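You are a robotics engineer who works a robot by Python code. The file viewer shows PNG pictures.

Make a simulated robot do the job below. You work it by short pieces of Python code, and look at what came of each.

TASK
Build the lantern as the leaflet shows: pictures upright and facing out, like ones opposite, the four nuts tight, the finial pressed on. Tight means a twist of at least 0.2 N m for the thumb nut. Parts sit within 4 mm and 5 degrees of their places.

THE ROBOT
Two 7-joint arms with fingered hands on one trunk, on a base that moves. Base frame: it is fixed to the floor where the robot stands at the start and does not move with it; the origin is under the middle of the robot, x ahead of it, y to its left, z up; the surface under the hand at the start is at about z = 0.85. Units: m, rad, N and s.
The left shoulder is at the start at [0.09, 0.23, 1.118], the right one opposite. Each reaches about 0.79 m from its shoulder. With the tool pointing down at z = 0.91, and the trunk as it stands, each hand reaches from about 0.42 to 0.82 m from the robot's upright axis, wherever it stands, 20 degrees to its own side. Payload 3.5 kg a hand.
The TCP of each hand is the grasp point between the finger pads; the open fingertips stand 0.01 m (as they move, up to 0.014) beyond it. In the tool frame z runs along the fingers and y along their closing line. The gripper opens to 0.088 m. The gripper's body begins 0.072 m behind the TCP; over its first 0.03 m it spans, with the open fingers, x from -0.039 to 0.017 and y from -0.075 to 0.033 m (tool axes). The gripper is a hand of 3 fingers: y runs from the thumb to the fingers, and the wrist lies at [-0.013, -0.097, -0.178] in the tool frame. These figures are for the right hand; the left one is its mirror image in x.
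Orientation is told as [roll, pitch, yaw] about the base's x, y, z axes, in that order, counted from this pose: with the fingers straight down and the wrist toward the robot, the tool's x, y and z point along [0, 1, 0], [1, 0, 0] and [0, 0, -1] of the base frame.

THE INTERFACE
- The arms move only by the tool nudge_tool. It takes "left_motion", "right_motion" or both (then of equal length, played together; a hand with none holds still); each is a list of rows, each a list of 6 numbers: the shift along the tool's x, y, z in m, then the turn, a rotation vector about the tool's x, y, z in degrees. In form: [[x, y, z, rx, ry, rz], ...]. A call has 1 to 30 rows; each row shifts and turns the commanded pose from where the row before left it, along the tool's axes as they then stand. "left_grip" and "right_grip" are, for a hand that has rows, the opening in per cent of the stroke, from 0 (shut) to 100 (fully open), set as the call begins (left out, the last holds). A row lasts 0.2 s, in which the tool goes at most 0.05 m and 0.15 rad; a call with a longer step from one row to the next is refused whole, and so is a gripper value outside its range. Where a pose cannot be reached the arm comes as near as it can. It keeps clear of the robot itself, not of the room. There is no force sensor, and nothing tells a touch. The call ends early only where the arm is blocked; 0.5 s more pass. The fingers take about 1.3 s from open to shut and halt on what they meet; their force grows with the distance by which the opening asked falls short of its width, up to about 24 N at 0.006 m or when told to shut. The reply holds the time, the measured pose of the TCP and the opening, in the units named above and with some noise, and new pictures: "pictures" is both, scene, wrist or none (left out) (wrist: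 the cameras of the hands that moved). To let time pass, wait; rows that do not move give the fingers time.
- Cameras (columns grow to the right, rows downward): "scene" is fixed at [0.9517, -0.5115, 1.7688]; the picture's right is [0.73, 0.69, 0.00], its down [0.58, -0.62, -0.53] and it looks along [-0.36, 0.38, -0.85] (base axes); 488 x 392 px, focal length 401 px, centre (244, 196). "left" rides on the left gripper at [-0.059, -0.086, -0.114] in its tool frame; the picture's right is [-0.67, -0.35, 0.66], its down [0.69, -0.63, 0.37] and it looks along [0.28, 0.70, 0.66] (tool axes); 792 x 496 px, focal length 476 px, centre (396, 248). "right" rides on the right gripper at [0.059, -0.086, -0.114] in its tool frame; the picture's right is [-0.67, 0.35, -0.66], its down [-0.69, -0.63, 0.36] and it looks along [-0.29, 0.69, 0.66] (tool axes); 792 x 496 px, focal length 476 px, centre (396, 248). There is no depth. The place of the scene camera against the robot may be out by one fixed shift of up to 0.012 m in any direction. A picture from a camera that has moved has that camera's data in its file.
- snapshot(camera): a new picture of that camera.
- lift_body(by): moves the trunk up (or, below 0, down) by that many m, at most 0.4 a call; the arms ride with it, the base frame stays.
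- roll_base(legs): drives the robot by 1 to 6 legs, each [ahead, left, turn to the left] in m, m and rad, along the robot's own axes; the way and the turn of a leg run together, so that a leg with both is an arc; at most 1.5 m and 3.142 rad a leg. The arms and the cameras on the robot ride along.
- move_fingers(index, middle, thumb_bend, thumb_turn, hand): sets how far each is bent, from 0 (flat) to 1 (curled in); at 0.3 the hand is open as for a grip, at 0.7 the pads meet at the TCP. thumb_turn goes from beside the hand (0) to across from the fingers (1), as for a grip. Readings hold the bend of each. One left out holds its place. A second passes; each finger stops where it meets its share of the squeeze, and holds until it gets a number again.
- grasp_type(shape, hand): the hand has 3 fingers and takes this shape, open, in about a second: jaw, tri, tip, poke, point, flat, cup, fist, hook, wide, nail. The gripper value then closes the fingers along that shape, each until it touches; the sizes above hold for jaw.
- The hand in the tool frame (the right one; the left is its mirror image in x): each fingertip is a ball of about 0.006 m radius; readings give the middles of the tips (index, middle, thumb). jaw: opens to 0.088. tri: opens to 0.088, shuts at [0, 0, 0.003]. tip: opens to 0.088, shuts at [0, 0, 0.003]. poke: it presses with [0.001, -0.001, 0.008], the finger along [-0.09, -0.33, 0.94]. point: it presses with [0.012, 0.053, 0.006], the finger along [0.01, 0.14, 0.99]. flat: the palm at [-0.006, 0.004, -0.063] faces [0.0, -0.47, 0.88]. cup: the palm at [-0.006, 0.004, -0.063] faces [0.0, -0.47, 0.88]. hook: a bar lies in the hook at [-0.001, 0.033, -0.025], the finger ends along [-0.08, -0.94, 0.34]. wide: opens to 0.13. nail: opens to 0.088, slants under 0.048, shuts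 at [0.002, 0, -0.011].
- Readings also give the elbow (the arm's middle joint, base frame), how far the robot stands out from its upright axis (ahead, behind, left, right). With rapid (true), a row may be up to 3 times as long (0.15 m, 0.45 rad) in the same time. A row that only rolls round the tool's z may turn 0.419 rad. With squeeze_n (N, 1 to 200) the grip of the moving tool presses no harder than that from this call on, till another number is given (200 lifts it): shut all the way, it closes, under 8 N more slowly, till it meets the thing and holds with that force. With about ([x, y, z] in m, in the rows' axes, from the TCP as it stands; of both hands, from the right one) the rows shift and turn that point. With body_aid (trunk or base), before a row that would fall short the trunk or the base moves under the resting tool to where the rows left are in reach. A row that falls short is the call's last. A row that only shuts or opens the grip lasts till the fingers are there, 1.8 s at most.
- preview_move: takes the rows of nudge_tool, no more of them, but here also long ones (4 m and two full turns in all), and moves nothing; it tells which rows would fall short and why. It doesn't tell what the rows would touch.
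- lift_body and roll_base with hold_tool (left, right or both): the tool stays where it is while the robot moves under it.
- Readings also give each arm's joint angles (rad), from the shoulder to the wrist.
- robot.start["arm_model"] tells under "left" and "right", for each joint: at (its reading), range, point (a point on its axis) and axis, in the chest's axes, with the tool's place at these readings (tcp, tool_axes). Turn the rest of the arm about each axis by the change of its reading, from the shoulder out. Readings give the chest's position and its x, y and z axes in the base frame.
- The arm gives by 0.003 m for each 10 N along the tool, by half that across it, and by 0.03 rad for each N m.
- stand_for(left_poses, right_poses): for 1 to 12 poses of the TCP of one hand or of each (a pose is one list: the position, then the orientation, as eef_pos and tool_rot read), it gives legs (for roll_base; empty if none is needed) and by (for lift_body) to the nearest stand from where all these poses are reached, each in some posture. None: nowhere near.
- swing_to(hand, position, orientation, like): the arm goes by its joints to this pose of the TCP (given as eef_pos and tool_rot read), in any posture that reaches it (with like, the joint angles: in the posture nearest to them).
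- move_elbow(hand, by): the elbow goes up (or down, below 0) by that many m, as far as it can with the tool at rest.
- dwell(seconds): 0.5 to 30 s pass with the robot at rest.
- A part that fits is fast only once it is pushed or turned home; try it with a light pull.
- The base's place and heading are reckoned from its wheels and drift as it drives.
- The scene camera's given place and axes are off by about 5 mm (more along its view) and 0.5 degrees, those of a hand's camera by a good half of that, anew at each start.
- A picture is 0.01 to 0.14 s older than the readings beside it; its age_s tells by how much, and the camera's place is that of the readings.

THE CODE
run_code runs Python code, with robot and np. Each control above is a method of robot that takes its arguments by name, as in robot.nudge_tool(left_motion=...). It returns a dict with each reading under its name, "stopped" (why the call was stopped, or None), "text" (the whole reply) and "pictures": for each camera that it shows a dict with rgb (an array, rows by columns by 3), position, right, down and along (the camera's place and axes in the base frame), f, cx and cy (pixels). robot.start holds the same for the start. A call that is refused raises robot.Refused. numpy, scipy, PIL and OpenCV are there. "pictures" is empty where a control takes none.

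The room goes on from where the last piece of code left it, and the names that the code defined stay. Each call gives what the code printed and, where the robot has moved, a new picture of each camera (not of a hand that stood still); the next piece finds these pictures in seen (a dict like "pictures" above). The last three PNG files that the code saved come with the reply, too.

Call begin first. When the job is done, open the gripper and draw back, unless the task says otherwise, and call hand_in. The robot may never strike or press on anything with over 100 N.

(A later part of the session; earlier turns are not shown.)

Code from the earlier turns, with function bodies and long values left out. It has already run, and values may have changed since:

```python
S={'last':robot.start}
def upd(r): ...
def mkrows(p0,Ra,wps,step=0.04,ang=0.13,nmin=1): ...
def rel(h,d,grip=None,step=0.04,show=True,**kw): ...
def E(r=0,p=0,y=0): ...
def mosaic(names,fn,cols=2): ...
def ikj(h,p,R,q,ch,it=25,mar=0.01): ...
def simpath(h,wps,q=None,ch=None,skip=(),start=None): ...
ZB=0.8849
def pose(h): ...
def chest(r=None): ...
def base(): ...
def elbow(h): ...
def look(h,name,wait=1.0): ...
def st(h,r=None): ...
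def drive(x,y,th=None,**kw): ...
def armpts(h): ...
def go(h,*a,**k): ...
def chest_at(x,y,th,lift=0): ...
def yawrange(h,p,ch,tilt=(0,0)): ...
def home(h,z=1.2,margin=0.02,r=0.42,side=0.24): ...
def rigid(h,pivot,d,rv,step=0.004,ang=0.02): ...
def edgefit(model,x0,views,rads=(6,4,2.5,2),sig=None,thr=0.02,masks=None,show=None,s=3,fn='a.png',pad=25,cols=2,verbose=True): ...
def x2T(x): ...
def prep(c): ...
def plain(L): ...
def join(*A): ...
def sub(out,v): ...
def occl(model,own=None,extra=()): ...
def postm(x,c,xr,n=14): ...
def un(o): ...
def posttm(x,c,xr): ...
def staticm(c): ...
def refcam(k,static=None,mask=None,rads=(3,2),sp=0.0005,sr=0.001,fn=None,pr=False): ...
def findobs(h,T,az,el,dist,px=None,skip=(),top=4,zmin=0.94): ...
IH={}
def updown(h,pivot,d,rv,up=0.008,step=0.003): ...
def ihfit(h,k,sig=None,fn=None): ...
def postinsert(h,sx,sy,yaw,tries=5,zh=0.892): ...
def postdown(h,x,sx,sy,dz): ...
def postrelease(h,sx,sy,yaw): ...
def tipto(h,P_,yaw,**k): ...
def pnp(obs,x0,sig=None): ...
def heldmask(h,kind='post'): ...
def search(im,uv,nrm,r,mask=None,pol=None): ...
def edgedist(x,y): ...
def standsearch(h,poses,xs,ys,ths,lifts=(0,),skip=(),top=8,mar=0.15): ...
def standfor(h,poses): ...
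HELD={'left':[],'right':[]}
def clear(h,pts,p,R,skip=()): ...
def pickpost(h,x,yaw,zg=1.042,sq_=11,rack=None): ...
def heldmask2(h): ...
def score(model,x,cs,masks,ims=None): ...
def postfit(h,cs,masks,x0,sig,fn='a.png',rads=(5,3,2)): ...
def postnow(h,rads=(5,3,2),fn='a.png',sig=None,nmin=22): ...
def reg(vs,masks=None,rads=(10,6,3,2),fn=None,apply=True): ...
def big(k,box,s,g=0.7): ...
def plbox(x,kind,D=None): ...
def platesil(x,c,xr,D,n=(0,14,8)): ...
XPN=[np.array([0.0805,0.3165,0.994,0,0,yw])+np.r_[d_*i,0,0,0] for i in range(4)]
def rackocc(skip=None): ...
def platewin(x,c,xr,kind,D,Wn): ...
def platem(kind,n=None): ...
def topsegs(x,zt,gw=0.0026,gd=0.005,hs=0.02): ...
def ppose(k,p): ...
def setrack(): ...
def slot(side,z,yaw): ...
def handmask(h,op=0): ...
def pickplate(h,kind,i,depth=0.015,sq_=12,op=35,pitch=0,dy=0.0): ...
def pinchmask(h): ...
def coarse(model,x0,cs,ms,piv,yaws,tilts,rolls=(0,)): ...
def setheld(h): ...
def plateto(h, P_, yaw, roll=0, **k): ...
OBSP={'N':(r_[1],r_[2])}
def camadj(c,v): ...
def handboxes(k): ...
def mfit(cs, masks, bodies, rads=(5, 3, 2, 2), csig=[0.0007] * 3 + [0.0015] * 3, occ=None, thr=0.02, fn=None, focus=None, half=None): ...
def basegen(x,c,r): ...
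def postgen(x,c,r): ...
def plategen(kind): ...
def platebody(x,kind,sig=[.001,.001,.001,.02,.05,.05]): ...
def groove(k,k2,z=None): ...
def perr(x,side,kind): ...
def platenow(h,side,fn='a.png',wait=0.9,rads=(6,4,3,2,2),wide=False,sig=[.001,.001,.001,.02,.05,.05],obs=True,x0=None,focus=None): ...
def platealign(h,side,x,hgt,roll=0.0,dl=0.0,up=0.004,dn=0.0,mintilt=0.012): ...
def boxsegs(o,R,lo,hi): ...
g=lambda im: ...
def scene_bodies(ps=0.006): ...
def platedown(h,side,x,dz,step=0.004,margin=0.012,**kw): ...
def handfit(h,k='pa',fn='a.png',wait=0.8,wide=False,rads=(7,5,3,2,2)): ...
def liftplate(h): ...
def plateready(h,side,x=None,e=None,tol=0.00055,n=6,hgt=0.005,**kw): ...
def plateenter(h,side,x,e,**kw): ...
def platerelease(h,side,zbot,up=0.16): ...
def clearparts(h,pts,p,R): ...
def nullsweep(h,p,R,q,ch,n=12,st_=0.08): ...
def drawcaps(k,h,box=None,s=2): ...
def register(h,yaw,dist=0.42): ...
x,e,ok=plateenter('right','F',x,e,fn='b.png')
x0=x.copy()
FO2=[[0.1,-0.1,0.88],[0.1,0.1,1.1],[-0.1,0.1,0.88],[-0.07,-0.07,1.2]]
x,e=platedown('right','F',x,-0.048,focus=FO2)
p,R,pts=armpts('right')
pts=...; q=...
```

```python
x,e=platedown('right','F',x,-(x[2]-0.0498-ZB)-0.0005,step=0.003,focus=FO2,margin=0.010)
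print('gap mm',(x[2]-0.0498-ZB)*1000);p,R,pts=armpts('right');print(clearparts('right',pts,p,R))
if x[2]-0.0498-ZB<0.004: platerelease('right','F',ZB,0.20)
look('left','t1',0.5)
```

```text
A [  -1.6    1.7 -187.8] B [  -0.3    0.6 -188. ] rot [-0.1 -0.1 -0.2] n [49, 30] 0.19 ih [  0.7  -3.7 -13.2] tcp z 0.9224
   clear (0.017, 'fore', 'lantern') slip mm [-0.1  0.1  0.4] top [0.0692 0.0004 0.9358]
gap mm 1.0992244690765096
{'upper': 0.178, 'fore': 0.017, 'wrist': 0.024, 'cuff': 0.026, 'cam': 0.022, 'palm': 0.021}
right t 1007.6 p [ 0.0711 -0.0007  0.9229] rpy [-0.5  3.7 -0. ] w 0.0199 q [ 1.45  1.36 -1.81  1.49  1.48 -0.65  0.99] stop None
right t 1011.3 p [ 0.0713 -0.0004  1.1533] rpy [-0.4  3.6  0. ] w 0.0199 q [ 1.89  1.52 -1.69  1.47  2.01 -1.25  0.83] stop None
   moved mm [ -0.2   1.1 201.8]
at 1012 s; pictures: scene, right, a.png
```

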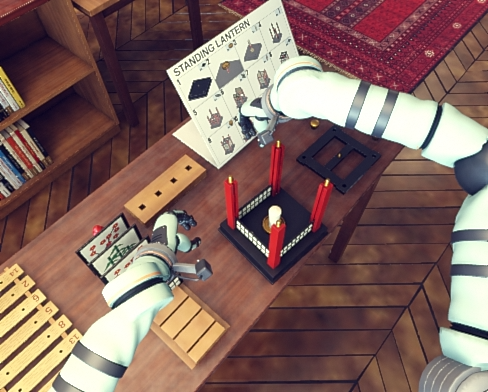

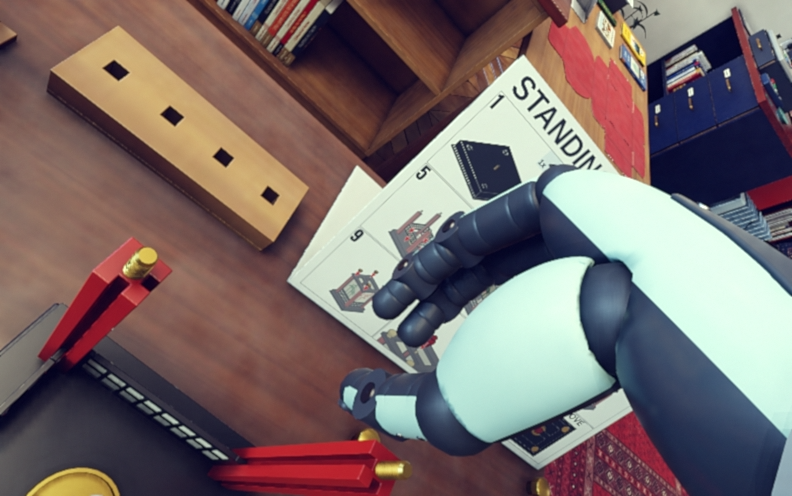

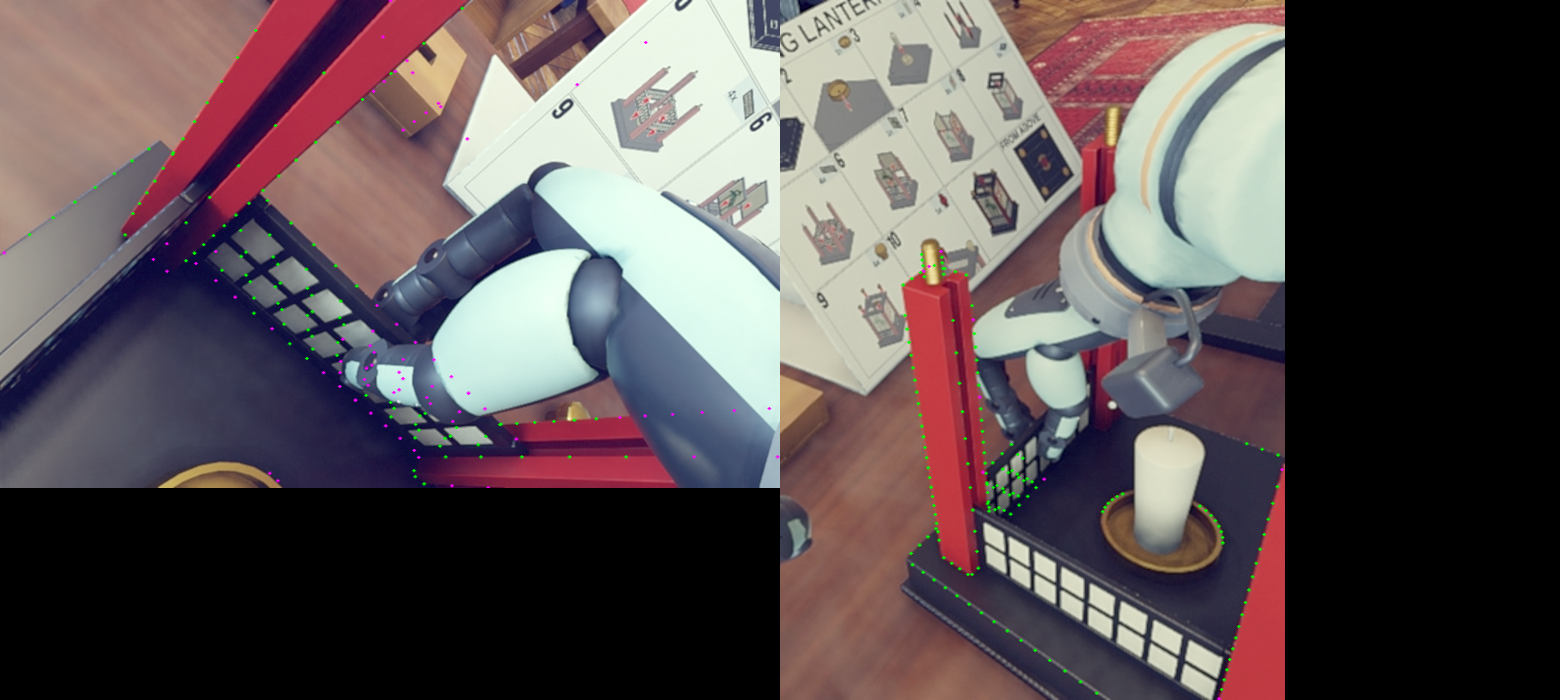

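```python
p,R=pose('left');go('left',p+[-0.02,0.1,0.08],R,show=False);home('left',z=1.25,r=0.45,side=0.22)
go('right',[0.0,0.28,1.18],E(0,0,6),show=False)
pickplate('right','s',0,sq_=5,op=27,pitch=-6)
mosaic([big('pp1',None,1.0),big('pp2',None,1.0)],'b.png',2)
```

```text
left t 1016.3 p [-0.12    0.6268  1.2478] rpy [-0.2 -0.2  7.5] w 0.019 q [ 1.93  1.45 -1.19  2.02  2.14 -1.8   1.61] stop None
  seen [0.0437 0.3124 0.9076] shift [ -1.6  -0.5 -39.2] [67] 0.19
  in hand before closing [  0.7   1.3 -12.8] [47]
right t 1028.4 p [0.0448 0.3126 0.8935] rpy [-0.2 -6.2  6.4] w 0.0 q [ 1.59  0.75 -1.83  1.66  0.97 -1.1   2.06] stop None
[[0.0055, 0.003, 0.0048], [-0.009, 0.0039, 0.0026], [-0.0002, -0.0088, 0.0033]] 0.0
  in hand [  0.2  -0.  -14.6] [-0.2  0.3  6.7]
at 1029 s; pictures: scene, right, left, a.png, b.png
```

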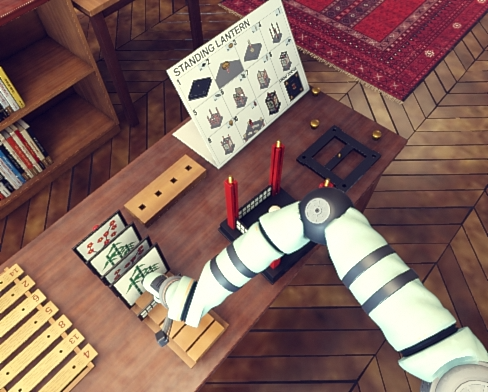

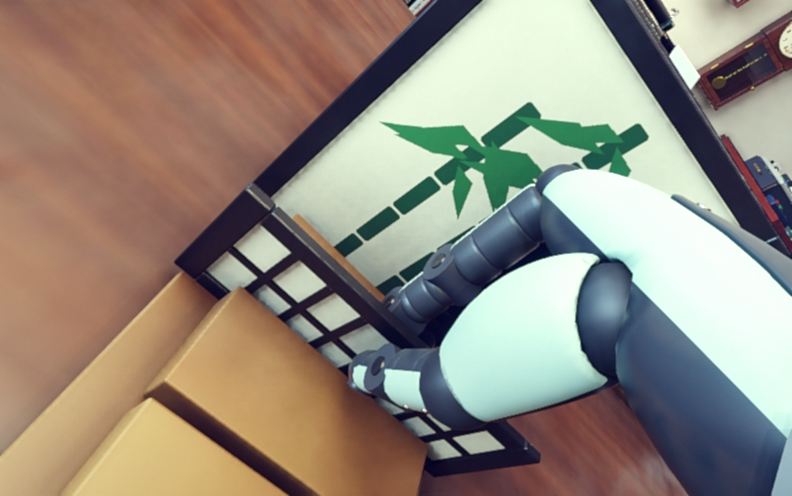

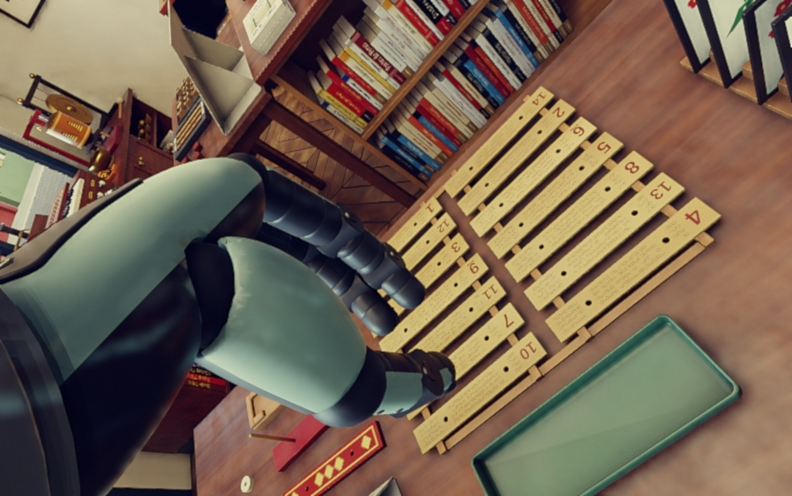

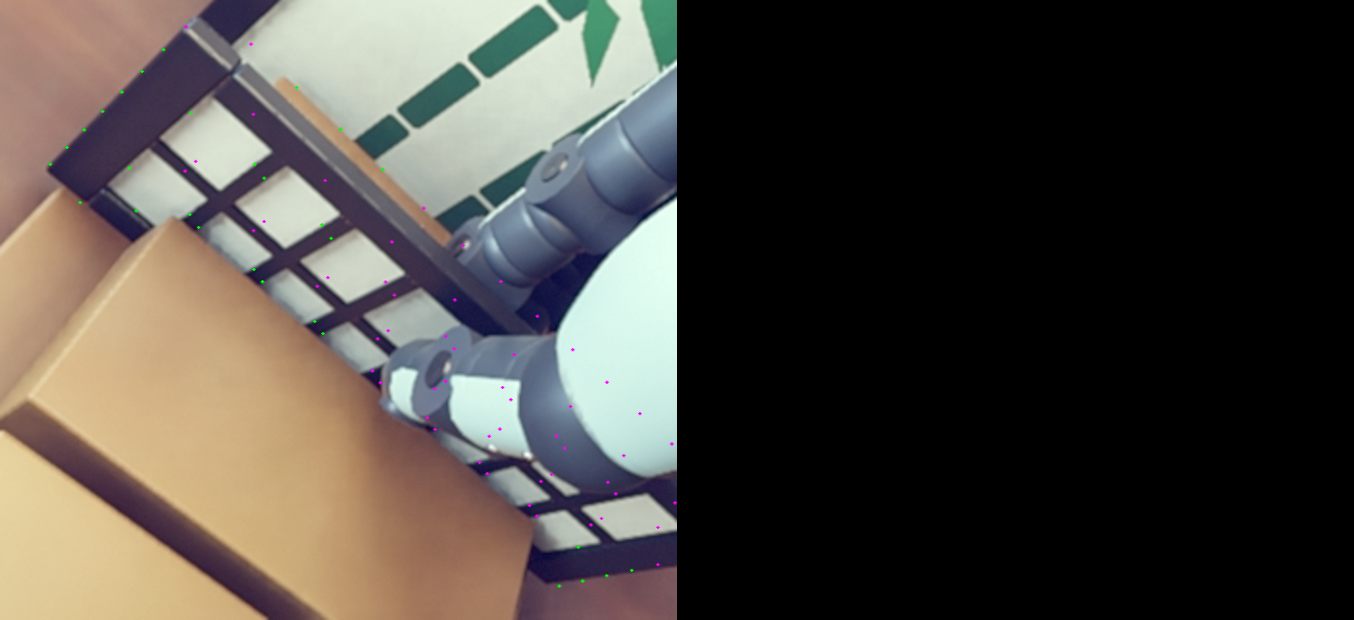

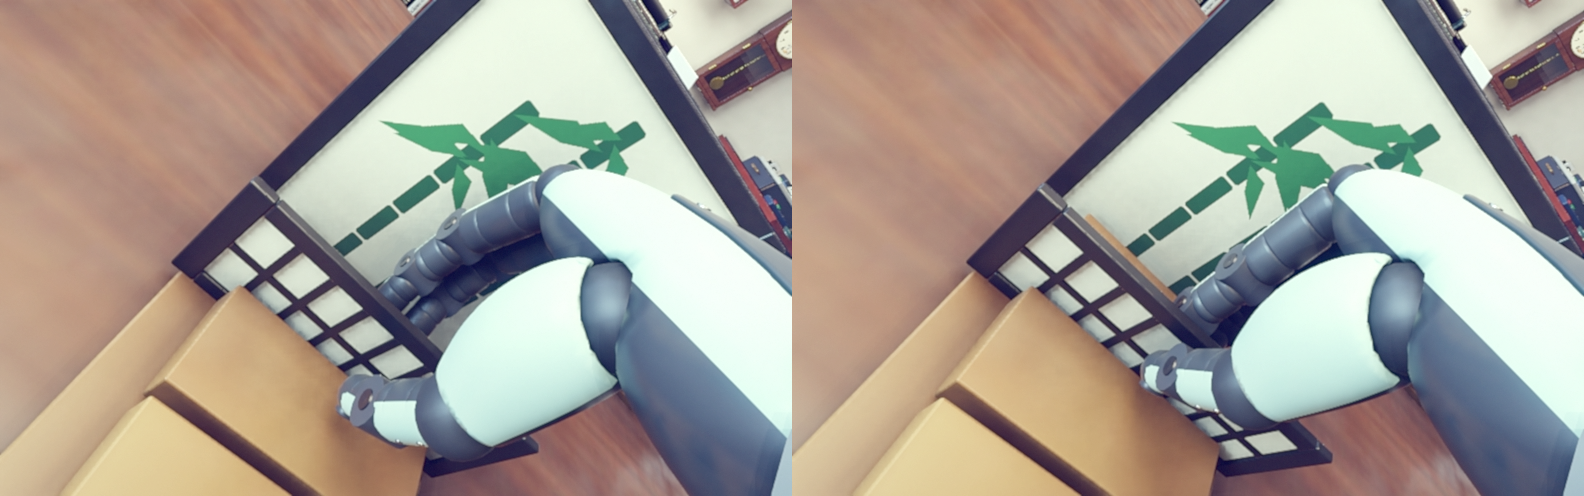

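```python
def freeze(h,n=3):
    upd(robot.move_fingers(index=0.73,middle=0.73,thumb_bend=0.73,hand=h))
    for i in range(n): x=handfit(h,wait=0.8,wide=(i==0),fn='a.png' if i==n-1 else None)
    setheld(h);return x
IH['right']=(np.array([0.0003,-0.003,-0.0142]),IH['right'][1])
rel('right',[0,0,0.024],step=0.004,show=False);rel('right',[-0.02,0,0.03],step=0.008,show=False)
x=freeze('right')
```

```text
coarse [ 6.  -7.5  0. ]
  in hand [  0.8  -3.8 -13.1] rot [-0.9 -7.4 13. ] [68] 0.18 [[0.0054, 0.0027, 0.0035], [-0.0089, 0.0051, 0.0029], [0.0002, -0.0108, 0.0026]]
  in hand [  0.8  -3.7 -13.1] rot [-0.9 -7.4 13. ] [67] 0.18 [[0.0054, 0.0027, 0.0035], [-0.0089, 0.0051, 0.0029], [0.0002, -0.0108, 0.0026]]
  in hand [  0.8  -3.7 -13.1] rot [-0.9 -7.4 13. ] [66] 0.18 [[0.0054, 0.0027, 0.0035], [-0.0089, 0.0051, 0.0029], [0.0002, -0.0108, 0.0026]]
at 1036 s; pictures: scene, right, a.png
```

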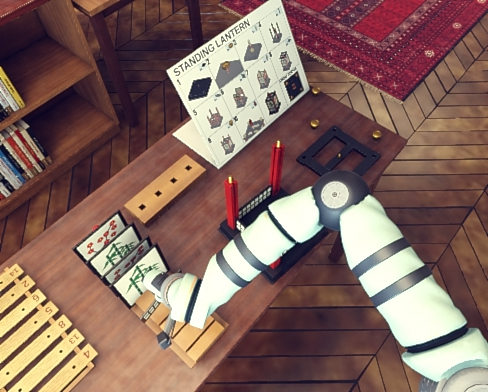

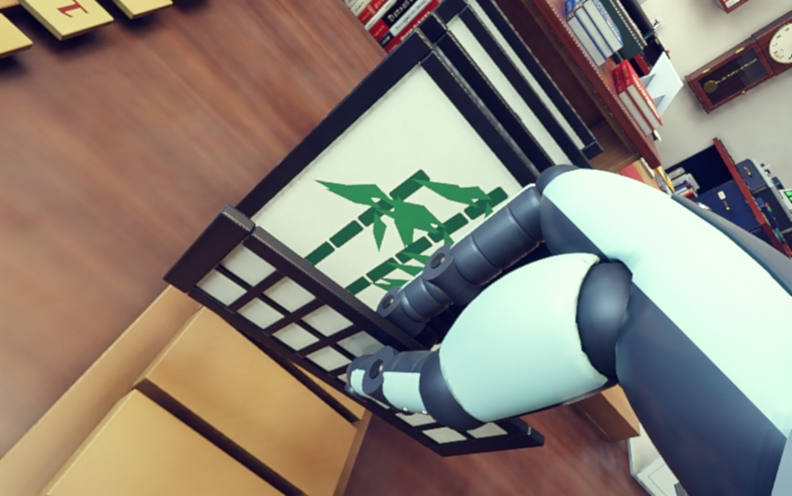

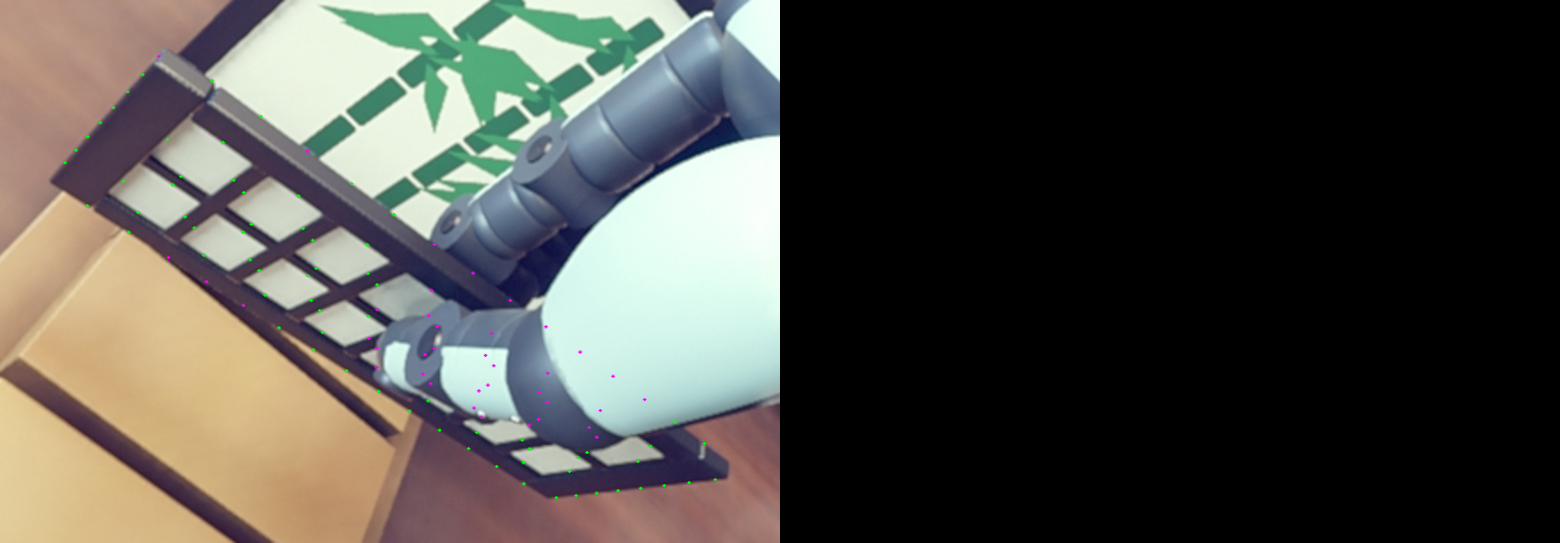

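```python
p,R=pose('right');go('right',[p[0]-0.01,p[1],1.2],R,step=0.02,show=False,skip=('strips','panels'))
go('right',[-0.02,0.2,1.21],E(0,0,25),step=0.025,show=False)
drive(-0.53,-0.02,7)
register('left',-35)
x=handfit('right',fn=None)
plateto('right',[0,-0.07,1.12],90,step=0.025,ang=0.07,margin=0.012)
p,R=pose('right');print(robot.preview_move(right_motion=mkrows(p,R,[(np.r_[p[:2],0.92],R)],0.04))['text'][:100]);HELD['right']=[];print(simpath('right',[(np.r_[p[:2],0.92],R)],skip=('candle',)))
res=findobs('left',[0,-0.07,1.07],135,33,0.32,px=(640,170),top=6)
```

```text
base [-0.5318 -0.0314] 7.8 [0.542, 0.263, 0.535, 0.53] None epoch 8
fit [0.0003 0.0021 0.001  0.0107] sd [0.06 0.06 0.15 0.38] n [249] med res 0.24
[-0.5324 -0.0276  0.1259]
  in hand [  0.8  -3.1 -12.8] rot [-1.7 -0.6 31.4] [72] 0.19 [[0.0054, 0.0027, 0.0035], [-0.0089, 0.0051, 0.0029], [0.0002, -0.0108, 0.0026]]
right t 1052.7 p [ 0.0011 -0.0676  1.158 ] rpy [ 1.9 -0.6 84.3] w 0.0 q [ 1.74  1.03 -1.27  1.47  2.56 -1.37 -0.17] stop None
   err mm [ 0.3 -0.7  1. ] deg [0.4 0.  0.1] clear (0.025, 'held', 'lantern')
every row is in reach
right fingertips at the last pose, as now bent (base frame): [[0.65, -0.084, 0
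((0.023, 'palm', 'lantern'), np.float64(0.0), array([ 1.3094,  0.894 , -1.3394,  1.4721,  2.1779, -0.947 , -0.459 ]))
1.56 [-0.051  0.092  1.185] [  9. -24. -44.] (640, 170) (0.129, 'palm', 'other') 0.067
1.53 [-0.058  0.1    1.168] [ -4. -22. -30.] (640, 170) (0.131, 'palm', 'lantern') 0.061
1.36 [-0.092  0.001  1.239] [  71.   16. -106.] (640, 170) (0.138, 'palm', 'other') 0.075
1.36 [-0.077  0.015  1.24 ] [ 64.   6. -99.] (640, 170) (0.127, 'palm', 'other') 0.058
1.3 [-0.048  0.079  1.202] [ 23. -23. -57.] (640, 170) (0.123, 'palm', 'other') 0.051
1.2 [-0.069  0.105  1.151] [-17. -18. -18.] (640, 170) (0.119, 'palm', 'lantern') 0.05
at 1053 s; pictures: scene, right, left, b.png
```

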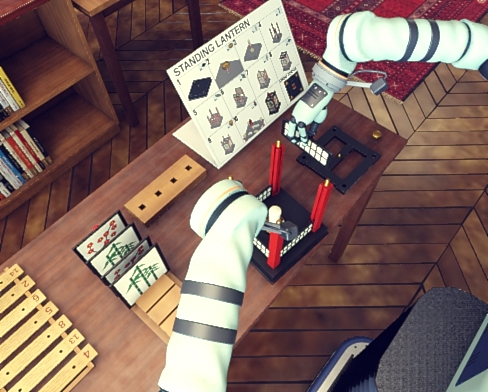

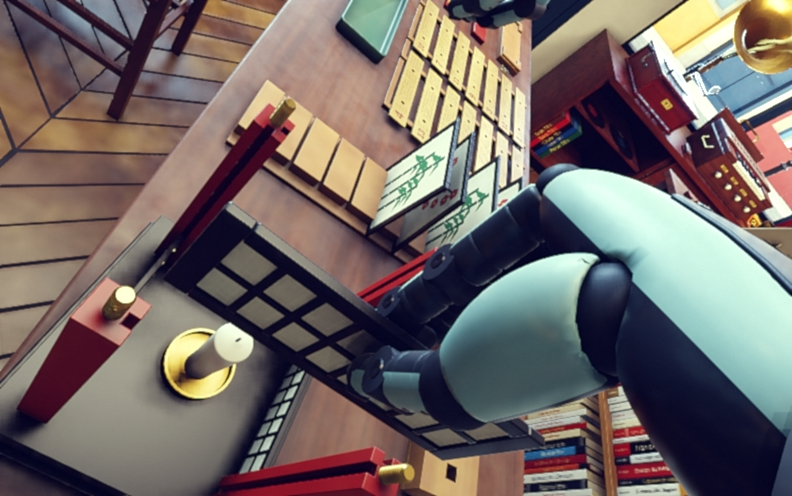

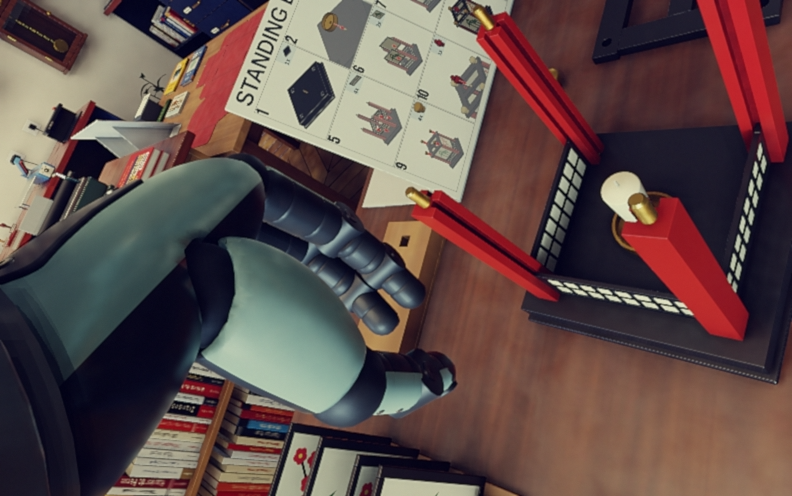

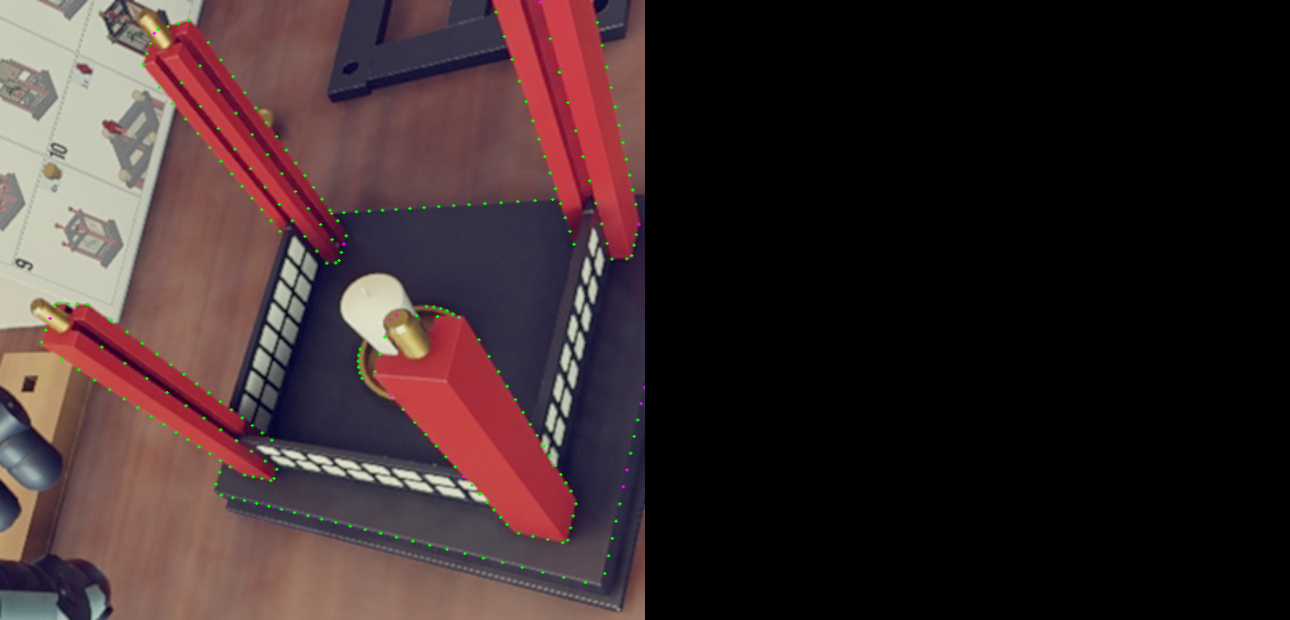

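```python
r_=res[1];go('left',r_[1],r_[2]);OBSP['R']=(r_[1],r_[2])
x,e,ok=plateready('right','R',n=5,fn='b.png')
if ok: x,e,ok=plateenter('right','R',x,e)
```

```text
left t 1053.9 p [-0.0573  0.1001  1.1686] rpy [ -4.4 -22.4 -30.3] w 0.019 q [ 1.42  1.18 -0.92  2.14  1.44 -1.06  1.12] stop None
   err mm [ 0.5 -0.3  0.9] deg [-0.1 -0.2 -0.1] clear (0.131, 'palm', 'lantern')
  A [-0.5  0.4 46.8] B [-0.8 -0.6 46.6] rot [ 0.4  0.1 90.1] n [71, 66] 0.27 ih [  0.8  -3.1 -12.8] tcp z 1.1576
  A [ 0.3 -0.1 23. ] B [ 0.  -1.3 22.8] rot [ 0.4  0.1 90.1] n [72, 65] 0.26 ih [  0.8  -3.1 -12.8] tcp z 1.1345
  A [0.7 1.  4.8] B [-0.8 -0.5  4.3] rot [ 0.3  0.2 90.2] n [71, 63] 0.3 ih [  0.7  -3.  -12.6] tcp z 1.1155
  A [-1.4  0.7  4.3] B [-0.3 -0.7  4.7] rot [-0.1 -0.2 89.2] n [69, 59] 0.29 ih [  0.8  -3.1 -12.7] tcp z 1.1156
  A [0.4 0.4 4.9] B [-0.1 -0.7  5. ] rot [ 0.  -0.  89.8] n [71, 59] 0.27 ih [  0.8  -3.2 -12.9] tcp z 1.1163
  A [ 1.3  0.2 -3.8] B [ 0.3 -1.3 -3.6] rot [ 0.7 -0.1 89.8] n [66, 58] 0.28 ih [  0.7  -3.3 -12.7] tcp z 1.1081
NOT entered
at 1067 s; pictures: scene, right, left, b.png, a.png
```

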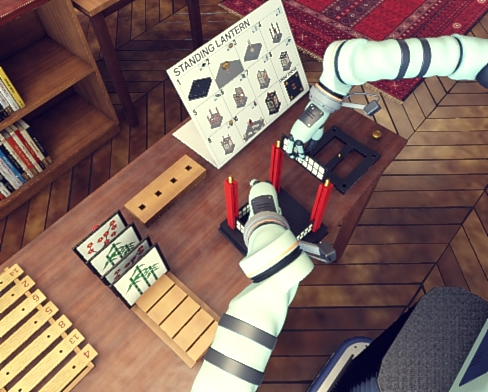

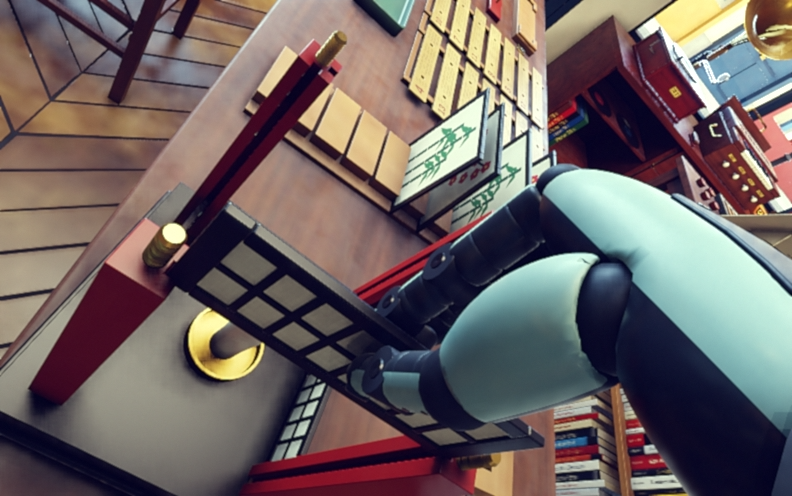

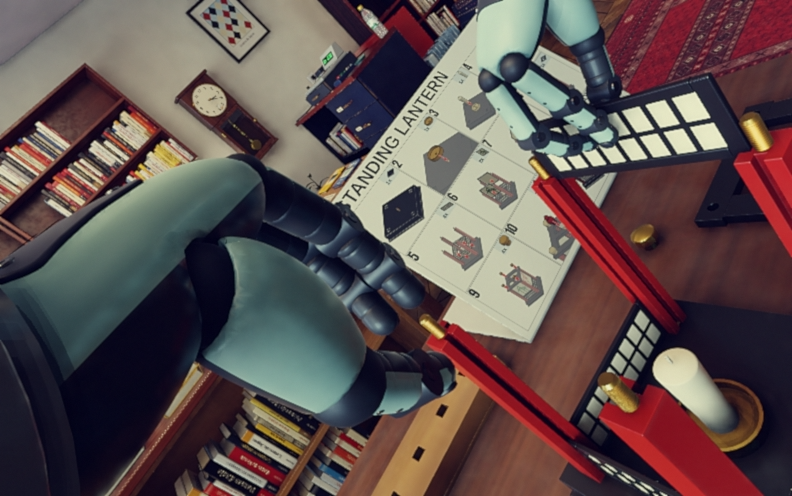

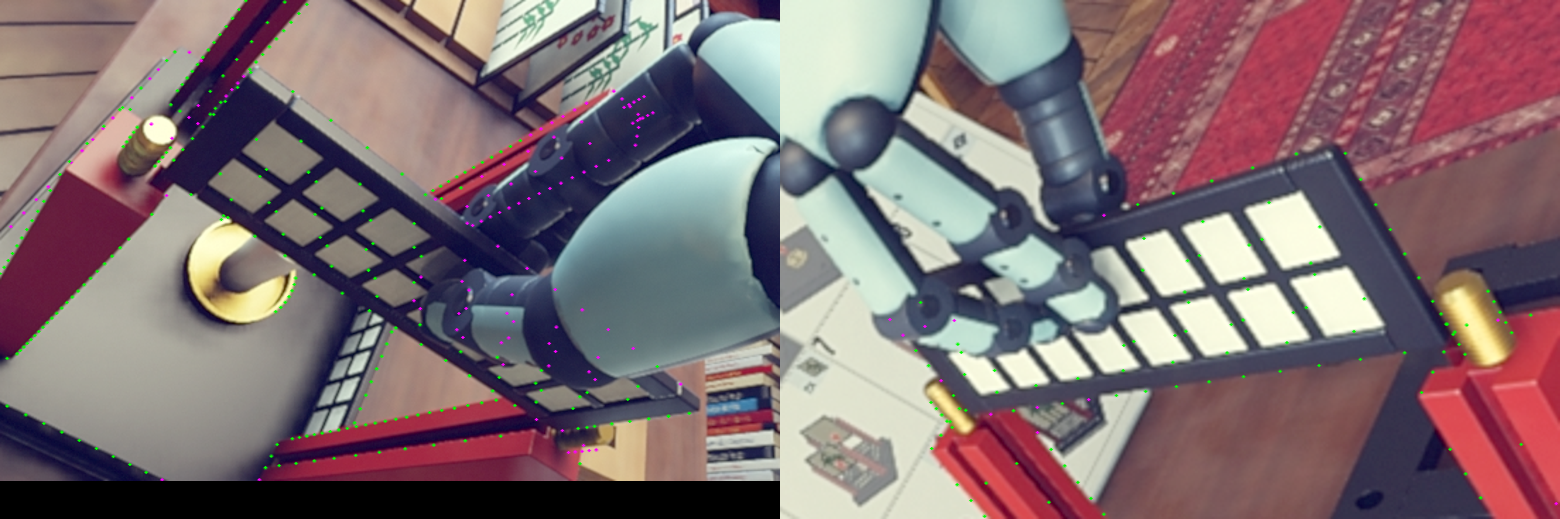

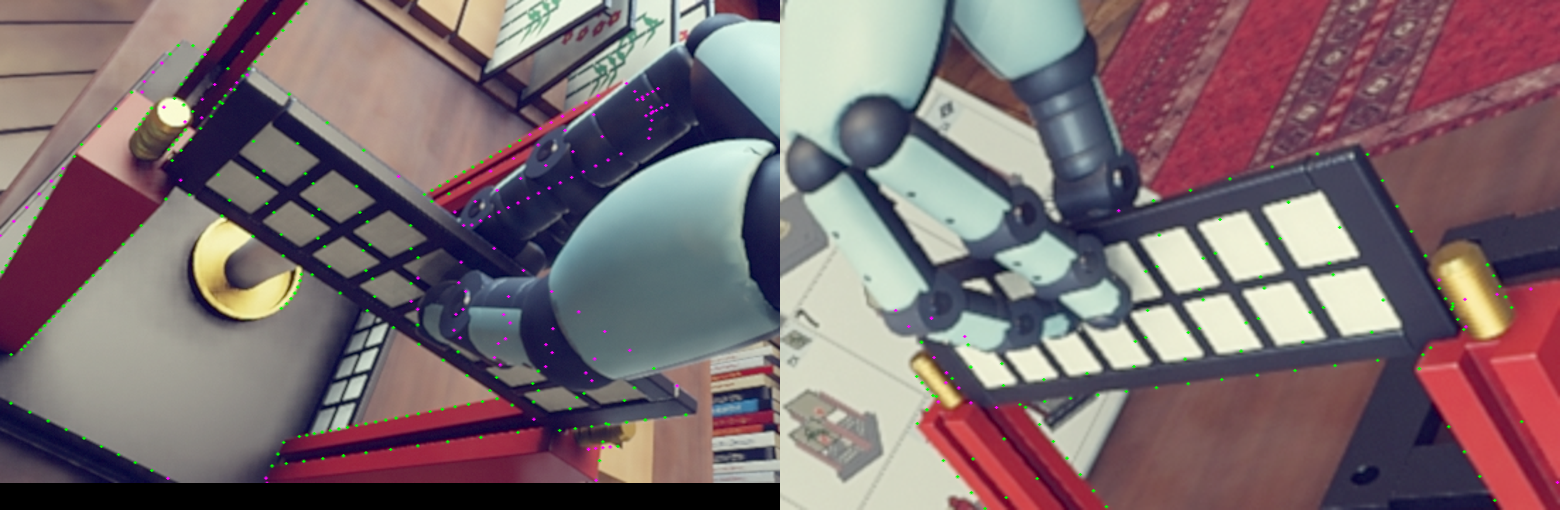

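```python
x,e=platedown('right','R',x,-0.022,step=0.003,fn=None)
assert max(e['A'][2],e['B'][2])<-0.02
x,e=platedown('right','R',x,-0.05,fn=None)
x,e=platedown('right','R',x,-0.055,fn=None)
x,e=platedown('right','R',x,-(x[2]-0.0498-ZB)-0.001,focus=FO2)
print('gap mm',(x[2]-0.0498-ZB)*1000)
if x[2]-0.0498-ZB<0.003: platerelease('right','R',ZB,0.20)
```

```text
A [  0.2   0.9 -25.4] B [ -0.8  -0.9 -24.9] rot [-0.  -0.2 89.7] n [57, 43] 0.22 ih [  0.7  -3.  -12.6] tcp z 1.0855
   clear (0.061, 'palm', 'lantern') slip mm [0.  0.3 0.2] top [ 0.0003 -0.0696  1.0986]
  A [  0.2   0.4 -74.9] B [ -0.2  -1.  -74.7] rot [ 0.2 -0.1 89.5] n [54, 39] 0.27 ih [  1.   -3.6 -13.4] tcp z 1.0369
   clear (0.028, 'palm', 'lantern') slip mm [ 0.2 -0.6 -0.8] top [ 0.001  -0.0707  1.0489]
  A [  -0.8   -0.5 -129. ] B [  -0.7   -1.  -130.2] rot [-0.2  0.6 89.9] n [55, 29] 0.24 ih [  0.8  -3.5 -13.2] tcp z 0.9817
   clear (0.023, 'palm', 'lantern') slip mm [-0.2  0.1  0.2] top [-0.0005 -0.0692  0.9941]
  A [  -0.9   -0.3 -188.7] B [  -0.6   -0.5 -189. ] rot [-0.   0.2 89.9] n [41, 11] 0.24 ih [  0.8  -3.5 -12.9] tcp z 0.9217
   clear (0.024, 'palm', 'lantern') slip mm [ 0.  -0.   0.3] top [-0.0004 -0.0694  0.9348]
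gap mm 0.13937547752684853
right t 1084.2 p [ 0.0016 -0.0662  0.9225] rpy [ 1.6 -0.1 83.7] w 0.0178 q [ 1.28  0.88 -1.31  1.47  2.13 -0.96 -0.42] stop None
right t 1087.8 p [ 0.0012 -0.067   1.1517] rpy [ 1.6 -0.1 83.7] w 0.0178 q [ 1.67  1.02 -1.22  1.48  2.49 -1.37 -0.15] stop None
   moved mm [  0.    1.1 199.2]
at 1088 s; pictures: scene, right, a.png
```

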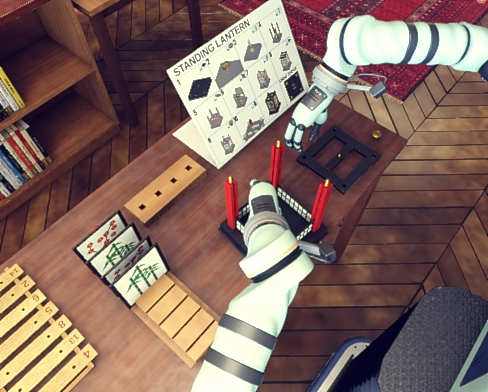

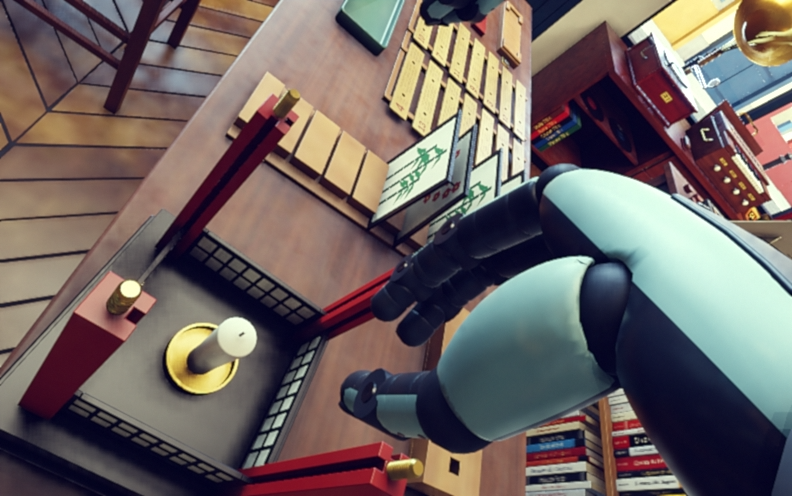

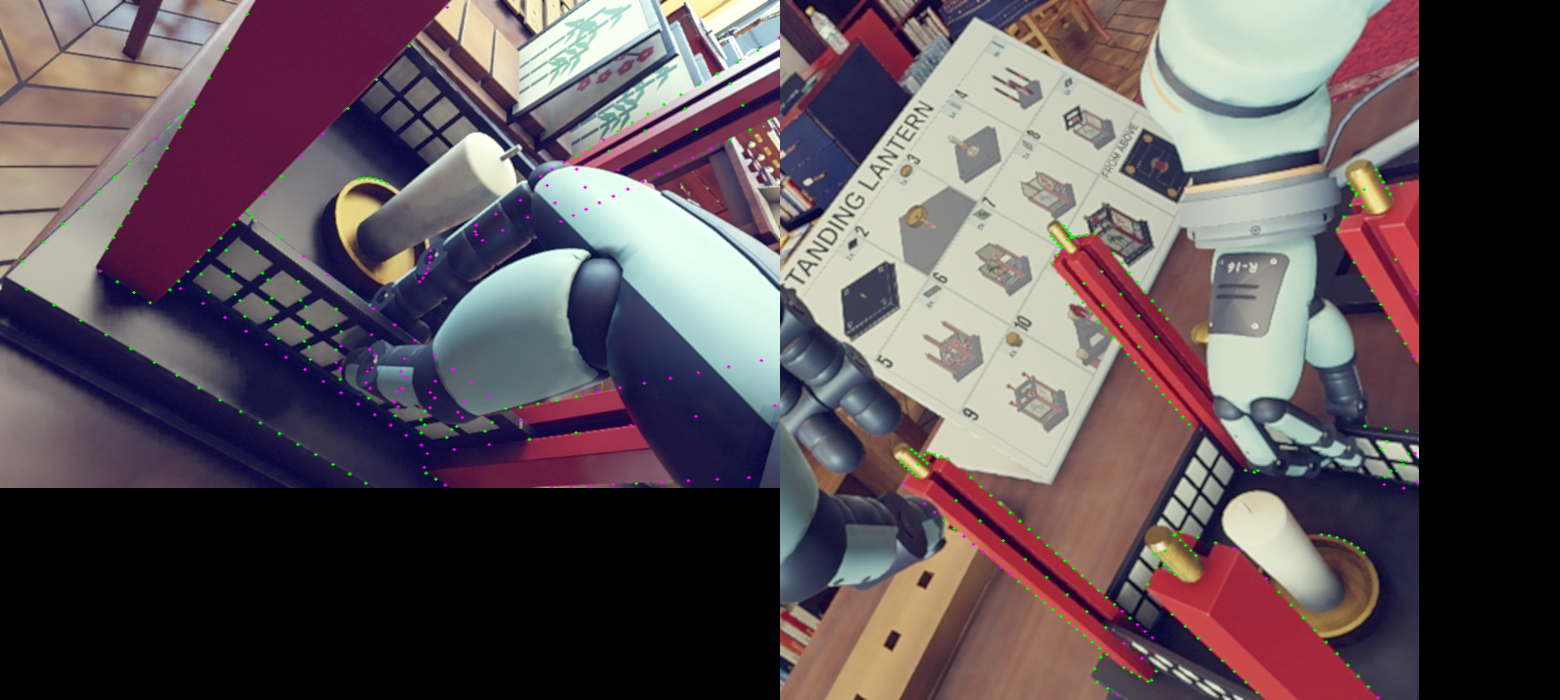

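```python
home('right',z=1.25,r=0.45)
ch=chest();print(ch[0],base())
for stand in [(-0.53,-0.03,7,0.1),(-0.47,0.0,7,0.1),(-0.47,0.0,7,0.2),(-0.47,0.08,7,0.15)]:
    ch=chest_at(*stand);print(stand)
    print('  L',[yawrange('left',[0,0.07,z],ch) for z in (1.24,1.06)],'N',[yawrange('left',[-0.07,0,z],ch) for z in (1.24,1.06)],'rack',[yawrange('left',[xx,0.32,z],ch) for xx in (0.08,0.166,0.21) for z in (1.05,0.98)])
    print('  right L',[yawrange('right',[0,0.07,z],ch) for z in (1.24,1.06)],'F',[yawrange('right',[0.07,0,z],ch) for z in (1.24,1.06)],'R',[yawrange('right',[0,-0.07,z],ch) for z in (1.24,1.06)])
```

```text
right t 1091.0 p [-0.0554 -0.2115  1.2494] rpy [ 0.  -0.1  7.2] w 0.0178 q [ 2.17  1.52 -1.5   2.03  2.13 -1.63  1.48] stop None
[-0.532  -0.0313  1.197 ] [-0.5324 -0.0276  0.1259]
(-0.53, -0.03, 7, 0.1)
  L [[-110, 70], [-140, 80]] N [[-110, 60], [-140, 70]] rack [[-60, 100], [-60, 100], None, None, None, None]
  right L [[-60, 110], [-60, 130]] F [[-50, 90], [-70, 110]] R [[-60, 110], [-80, 140]]
(-0.47, 0.0, 7, 0.1)
  L [[-110, 60], [-140, 80]] N [[-120, 50], [-150, 70]] rack [[-110, 110], [-100, 110], [-50, 80], [-50, 80], [-30, 50], [-20, 50]]
  right L [[-50, 120], [-60, 150]] F [[-60, 120], [-70, 150]] R [[-60, 100], [-80, 140]]
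(-0.47, 0.0, 7, 0.2)
  L [[-120, 80], [-180, 80]] N [[-130, 60], [-180, 70]] rack [[-90, 110], [-80, 110], [-40, 70], [-30, 60], None, None]
  right L [[-60, 140], [-70, 170]] F [[-70, 140], [-80, 140]] R [[-70, 120], [-70, 170]]
(-0.47, 0.08, 7, 0.15)
  L [[-130, 60], [-150, 70]] N [[-140, 50], [-170, 60]] rack [[-110, 100], [-100, 100], [-60, 70], [-50, 70], [-30, 40], [-20, 40]]
  right L [[-60, 120], [-70, 160]] F [[-70, 110], [-80, 150]] R [[-80, 100], [-60, 140]]
at 1091 s; pictures: scene, right
```

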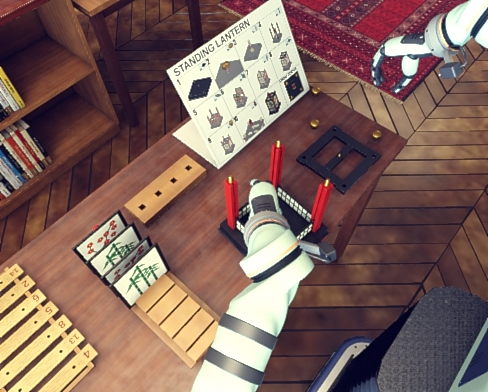

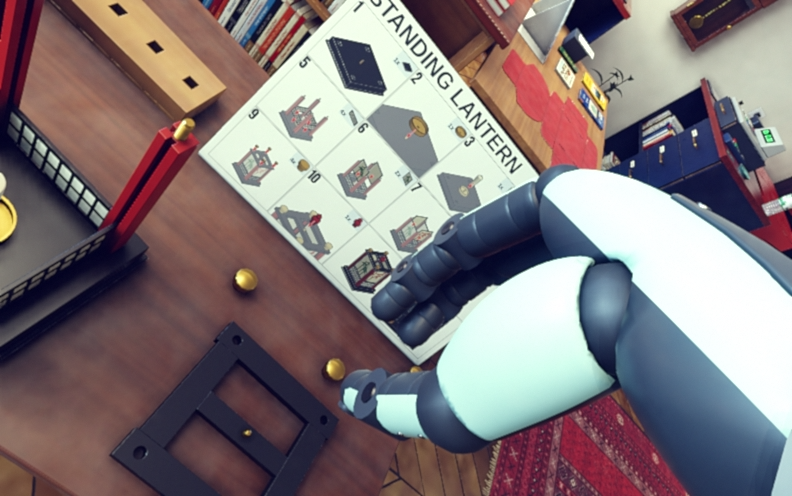

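```python
p,R=pose('left');go('left',[-0.08,0.16,1.24],E(0,-5,-30),show=False)
drive(-0.47,0.0,7)
register('left',-45)
go('left',[0.04,0.30,1.17],E(0,0,6),show=False)
look('left','s1')
for i in range(4):
    XPN[i]=edgefit(occl(platem('p'),None,rackocc(('p',i))),XPN[i],['s1'],rads=(6,4,2,2),sig=[.003,.002,.0005,.003,.02,.005],masks=[handmask('left')],fn='a.png' if i==0 else None)
```

```text
base [-0.4717 -0.0019] 6.8 [0.513, 0.254, 0.511, 0.543] None epoch 9
fit [ 0.0003  0.0002  0.0009 -0.0006] sd [0.05 0.07 0.16 0.39] n [214] med res 0.25
[-0.4719 -0.0024  0.1184]
fit [ 0.0818  0.315   0.9949  0.0089 -0.0426  0.1086] sd [0.31 0.17 0.48 1.97 2.34 2.76] n [43] med res 0.56
fit [ 0.1222  0.3207  0.9948  0.0017 -0.0224  0.1087] sd [0.31 0.18 0.46 2.22 9.95 2.8 ] n [42] med res 0.26
fit [ 0.1673  0.3253  0.9946  0.0021 -0.0195  0.1101] sd [ 0.37  0.15  0.46  2.43 10.08  3.38] n [40] med res 0.17
fit [0.2134 0.3315 0.9955 0.0002 0.0014 0.1135] sd [ 0.49  0.19  0.49  2.38 16.7   3.99] n [30] med res 0.09
at 1100 s; pictures: scene, right, left, b.png, a.png
```

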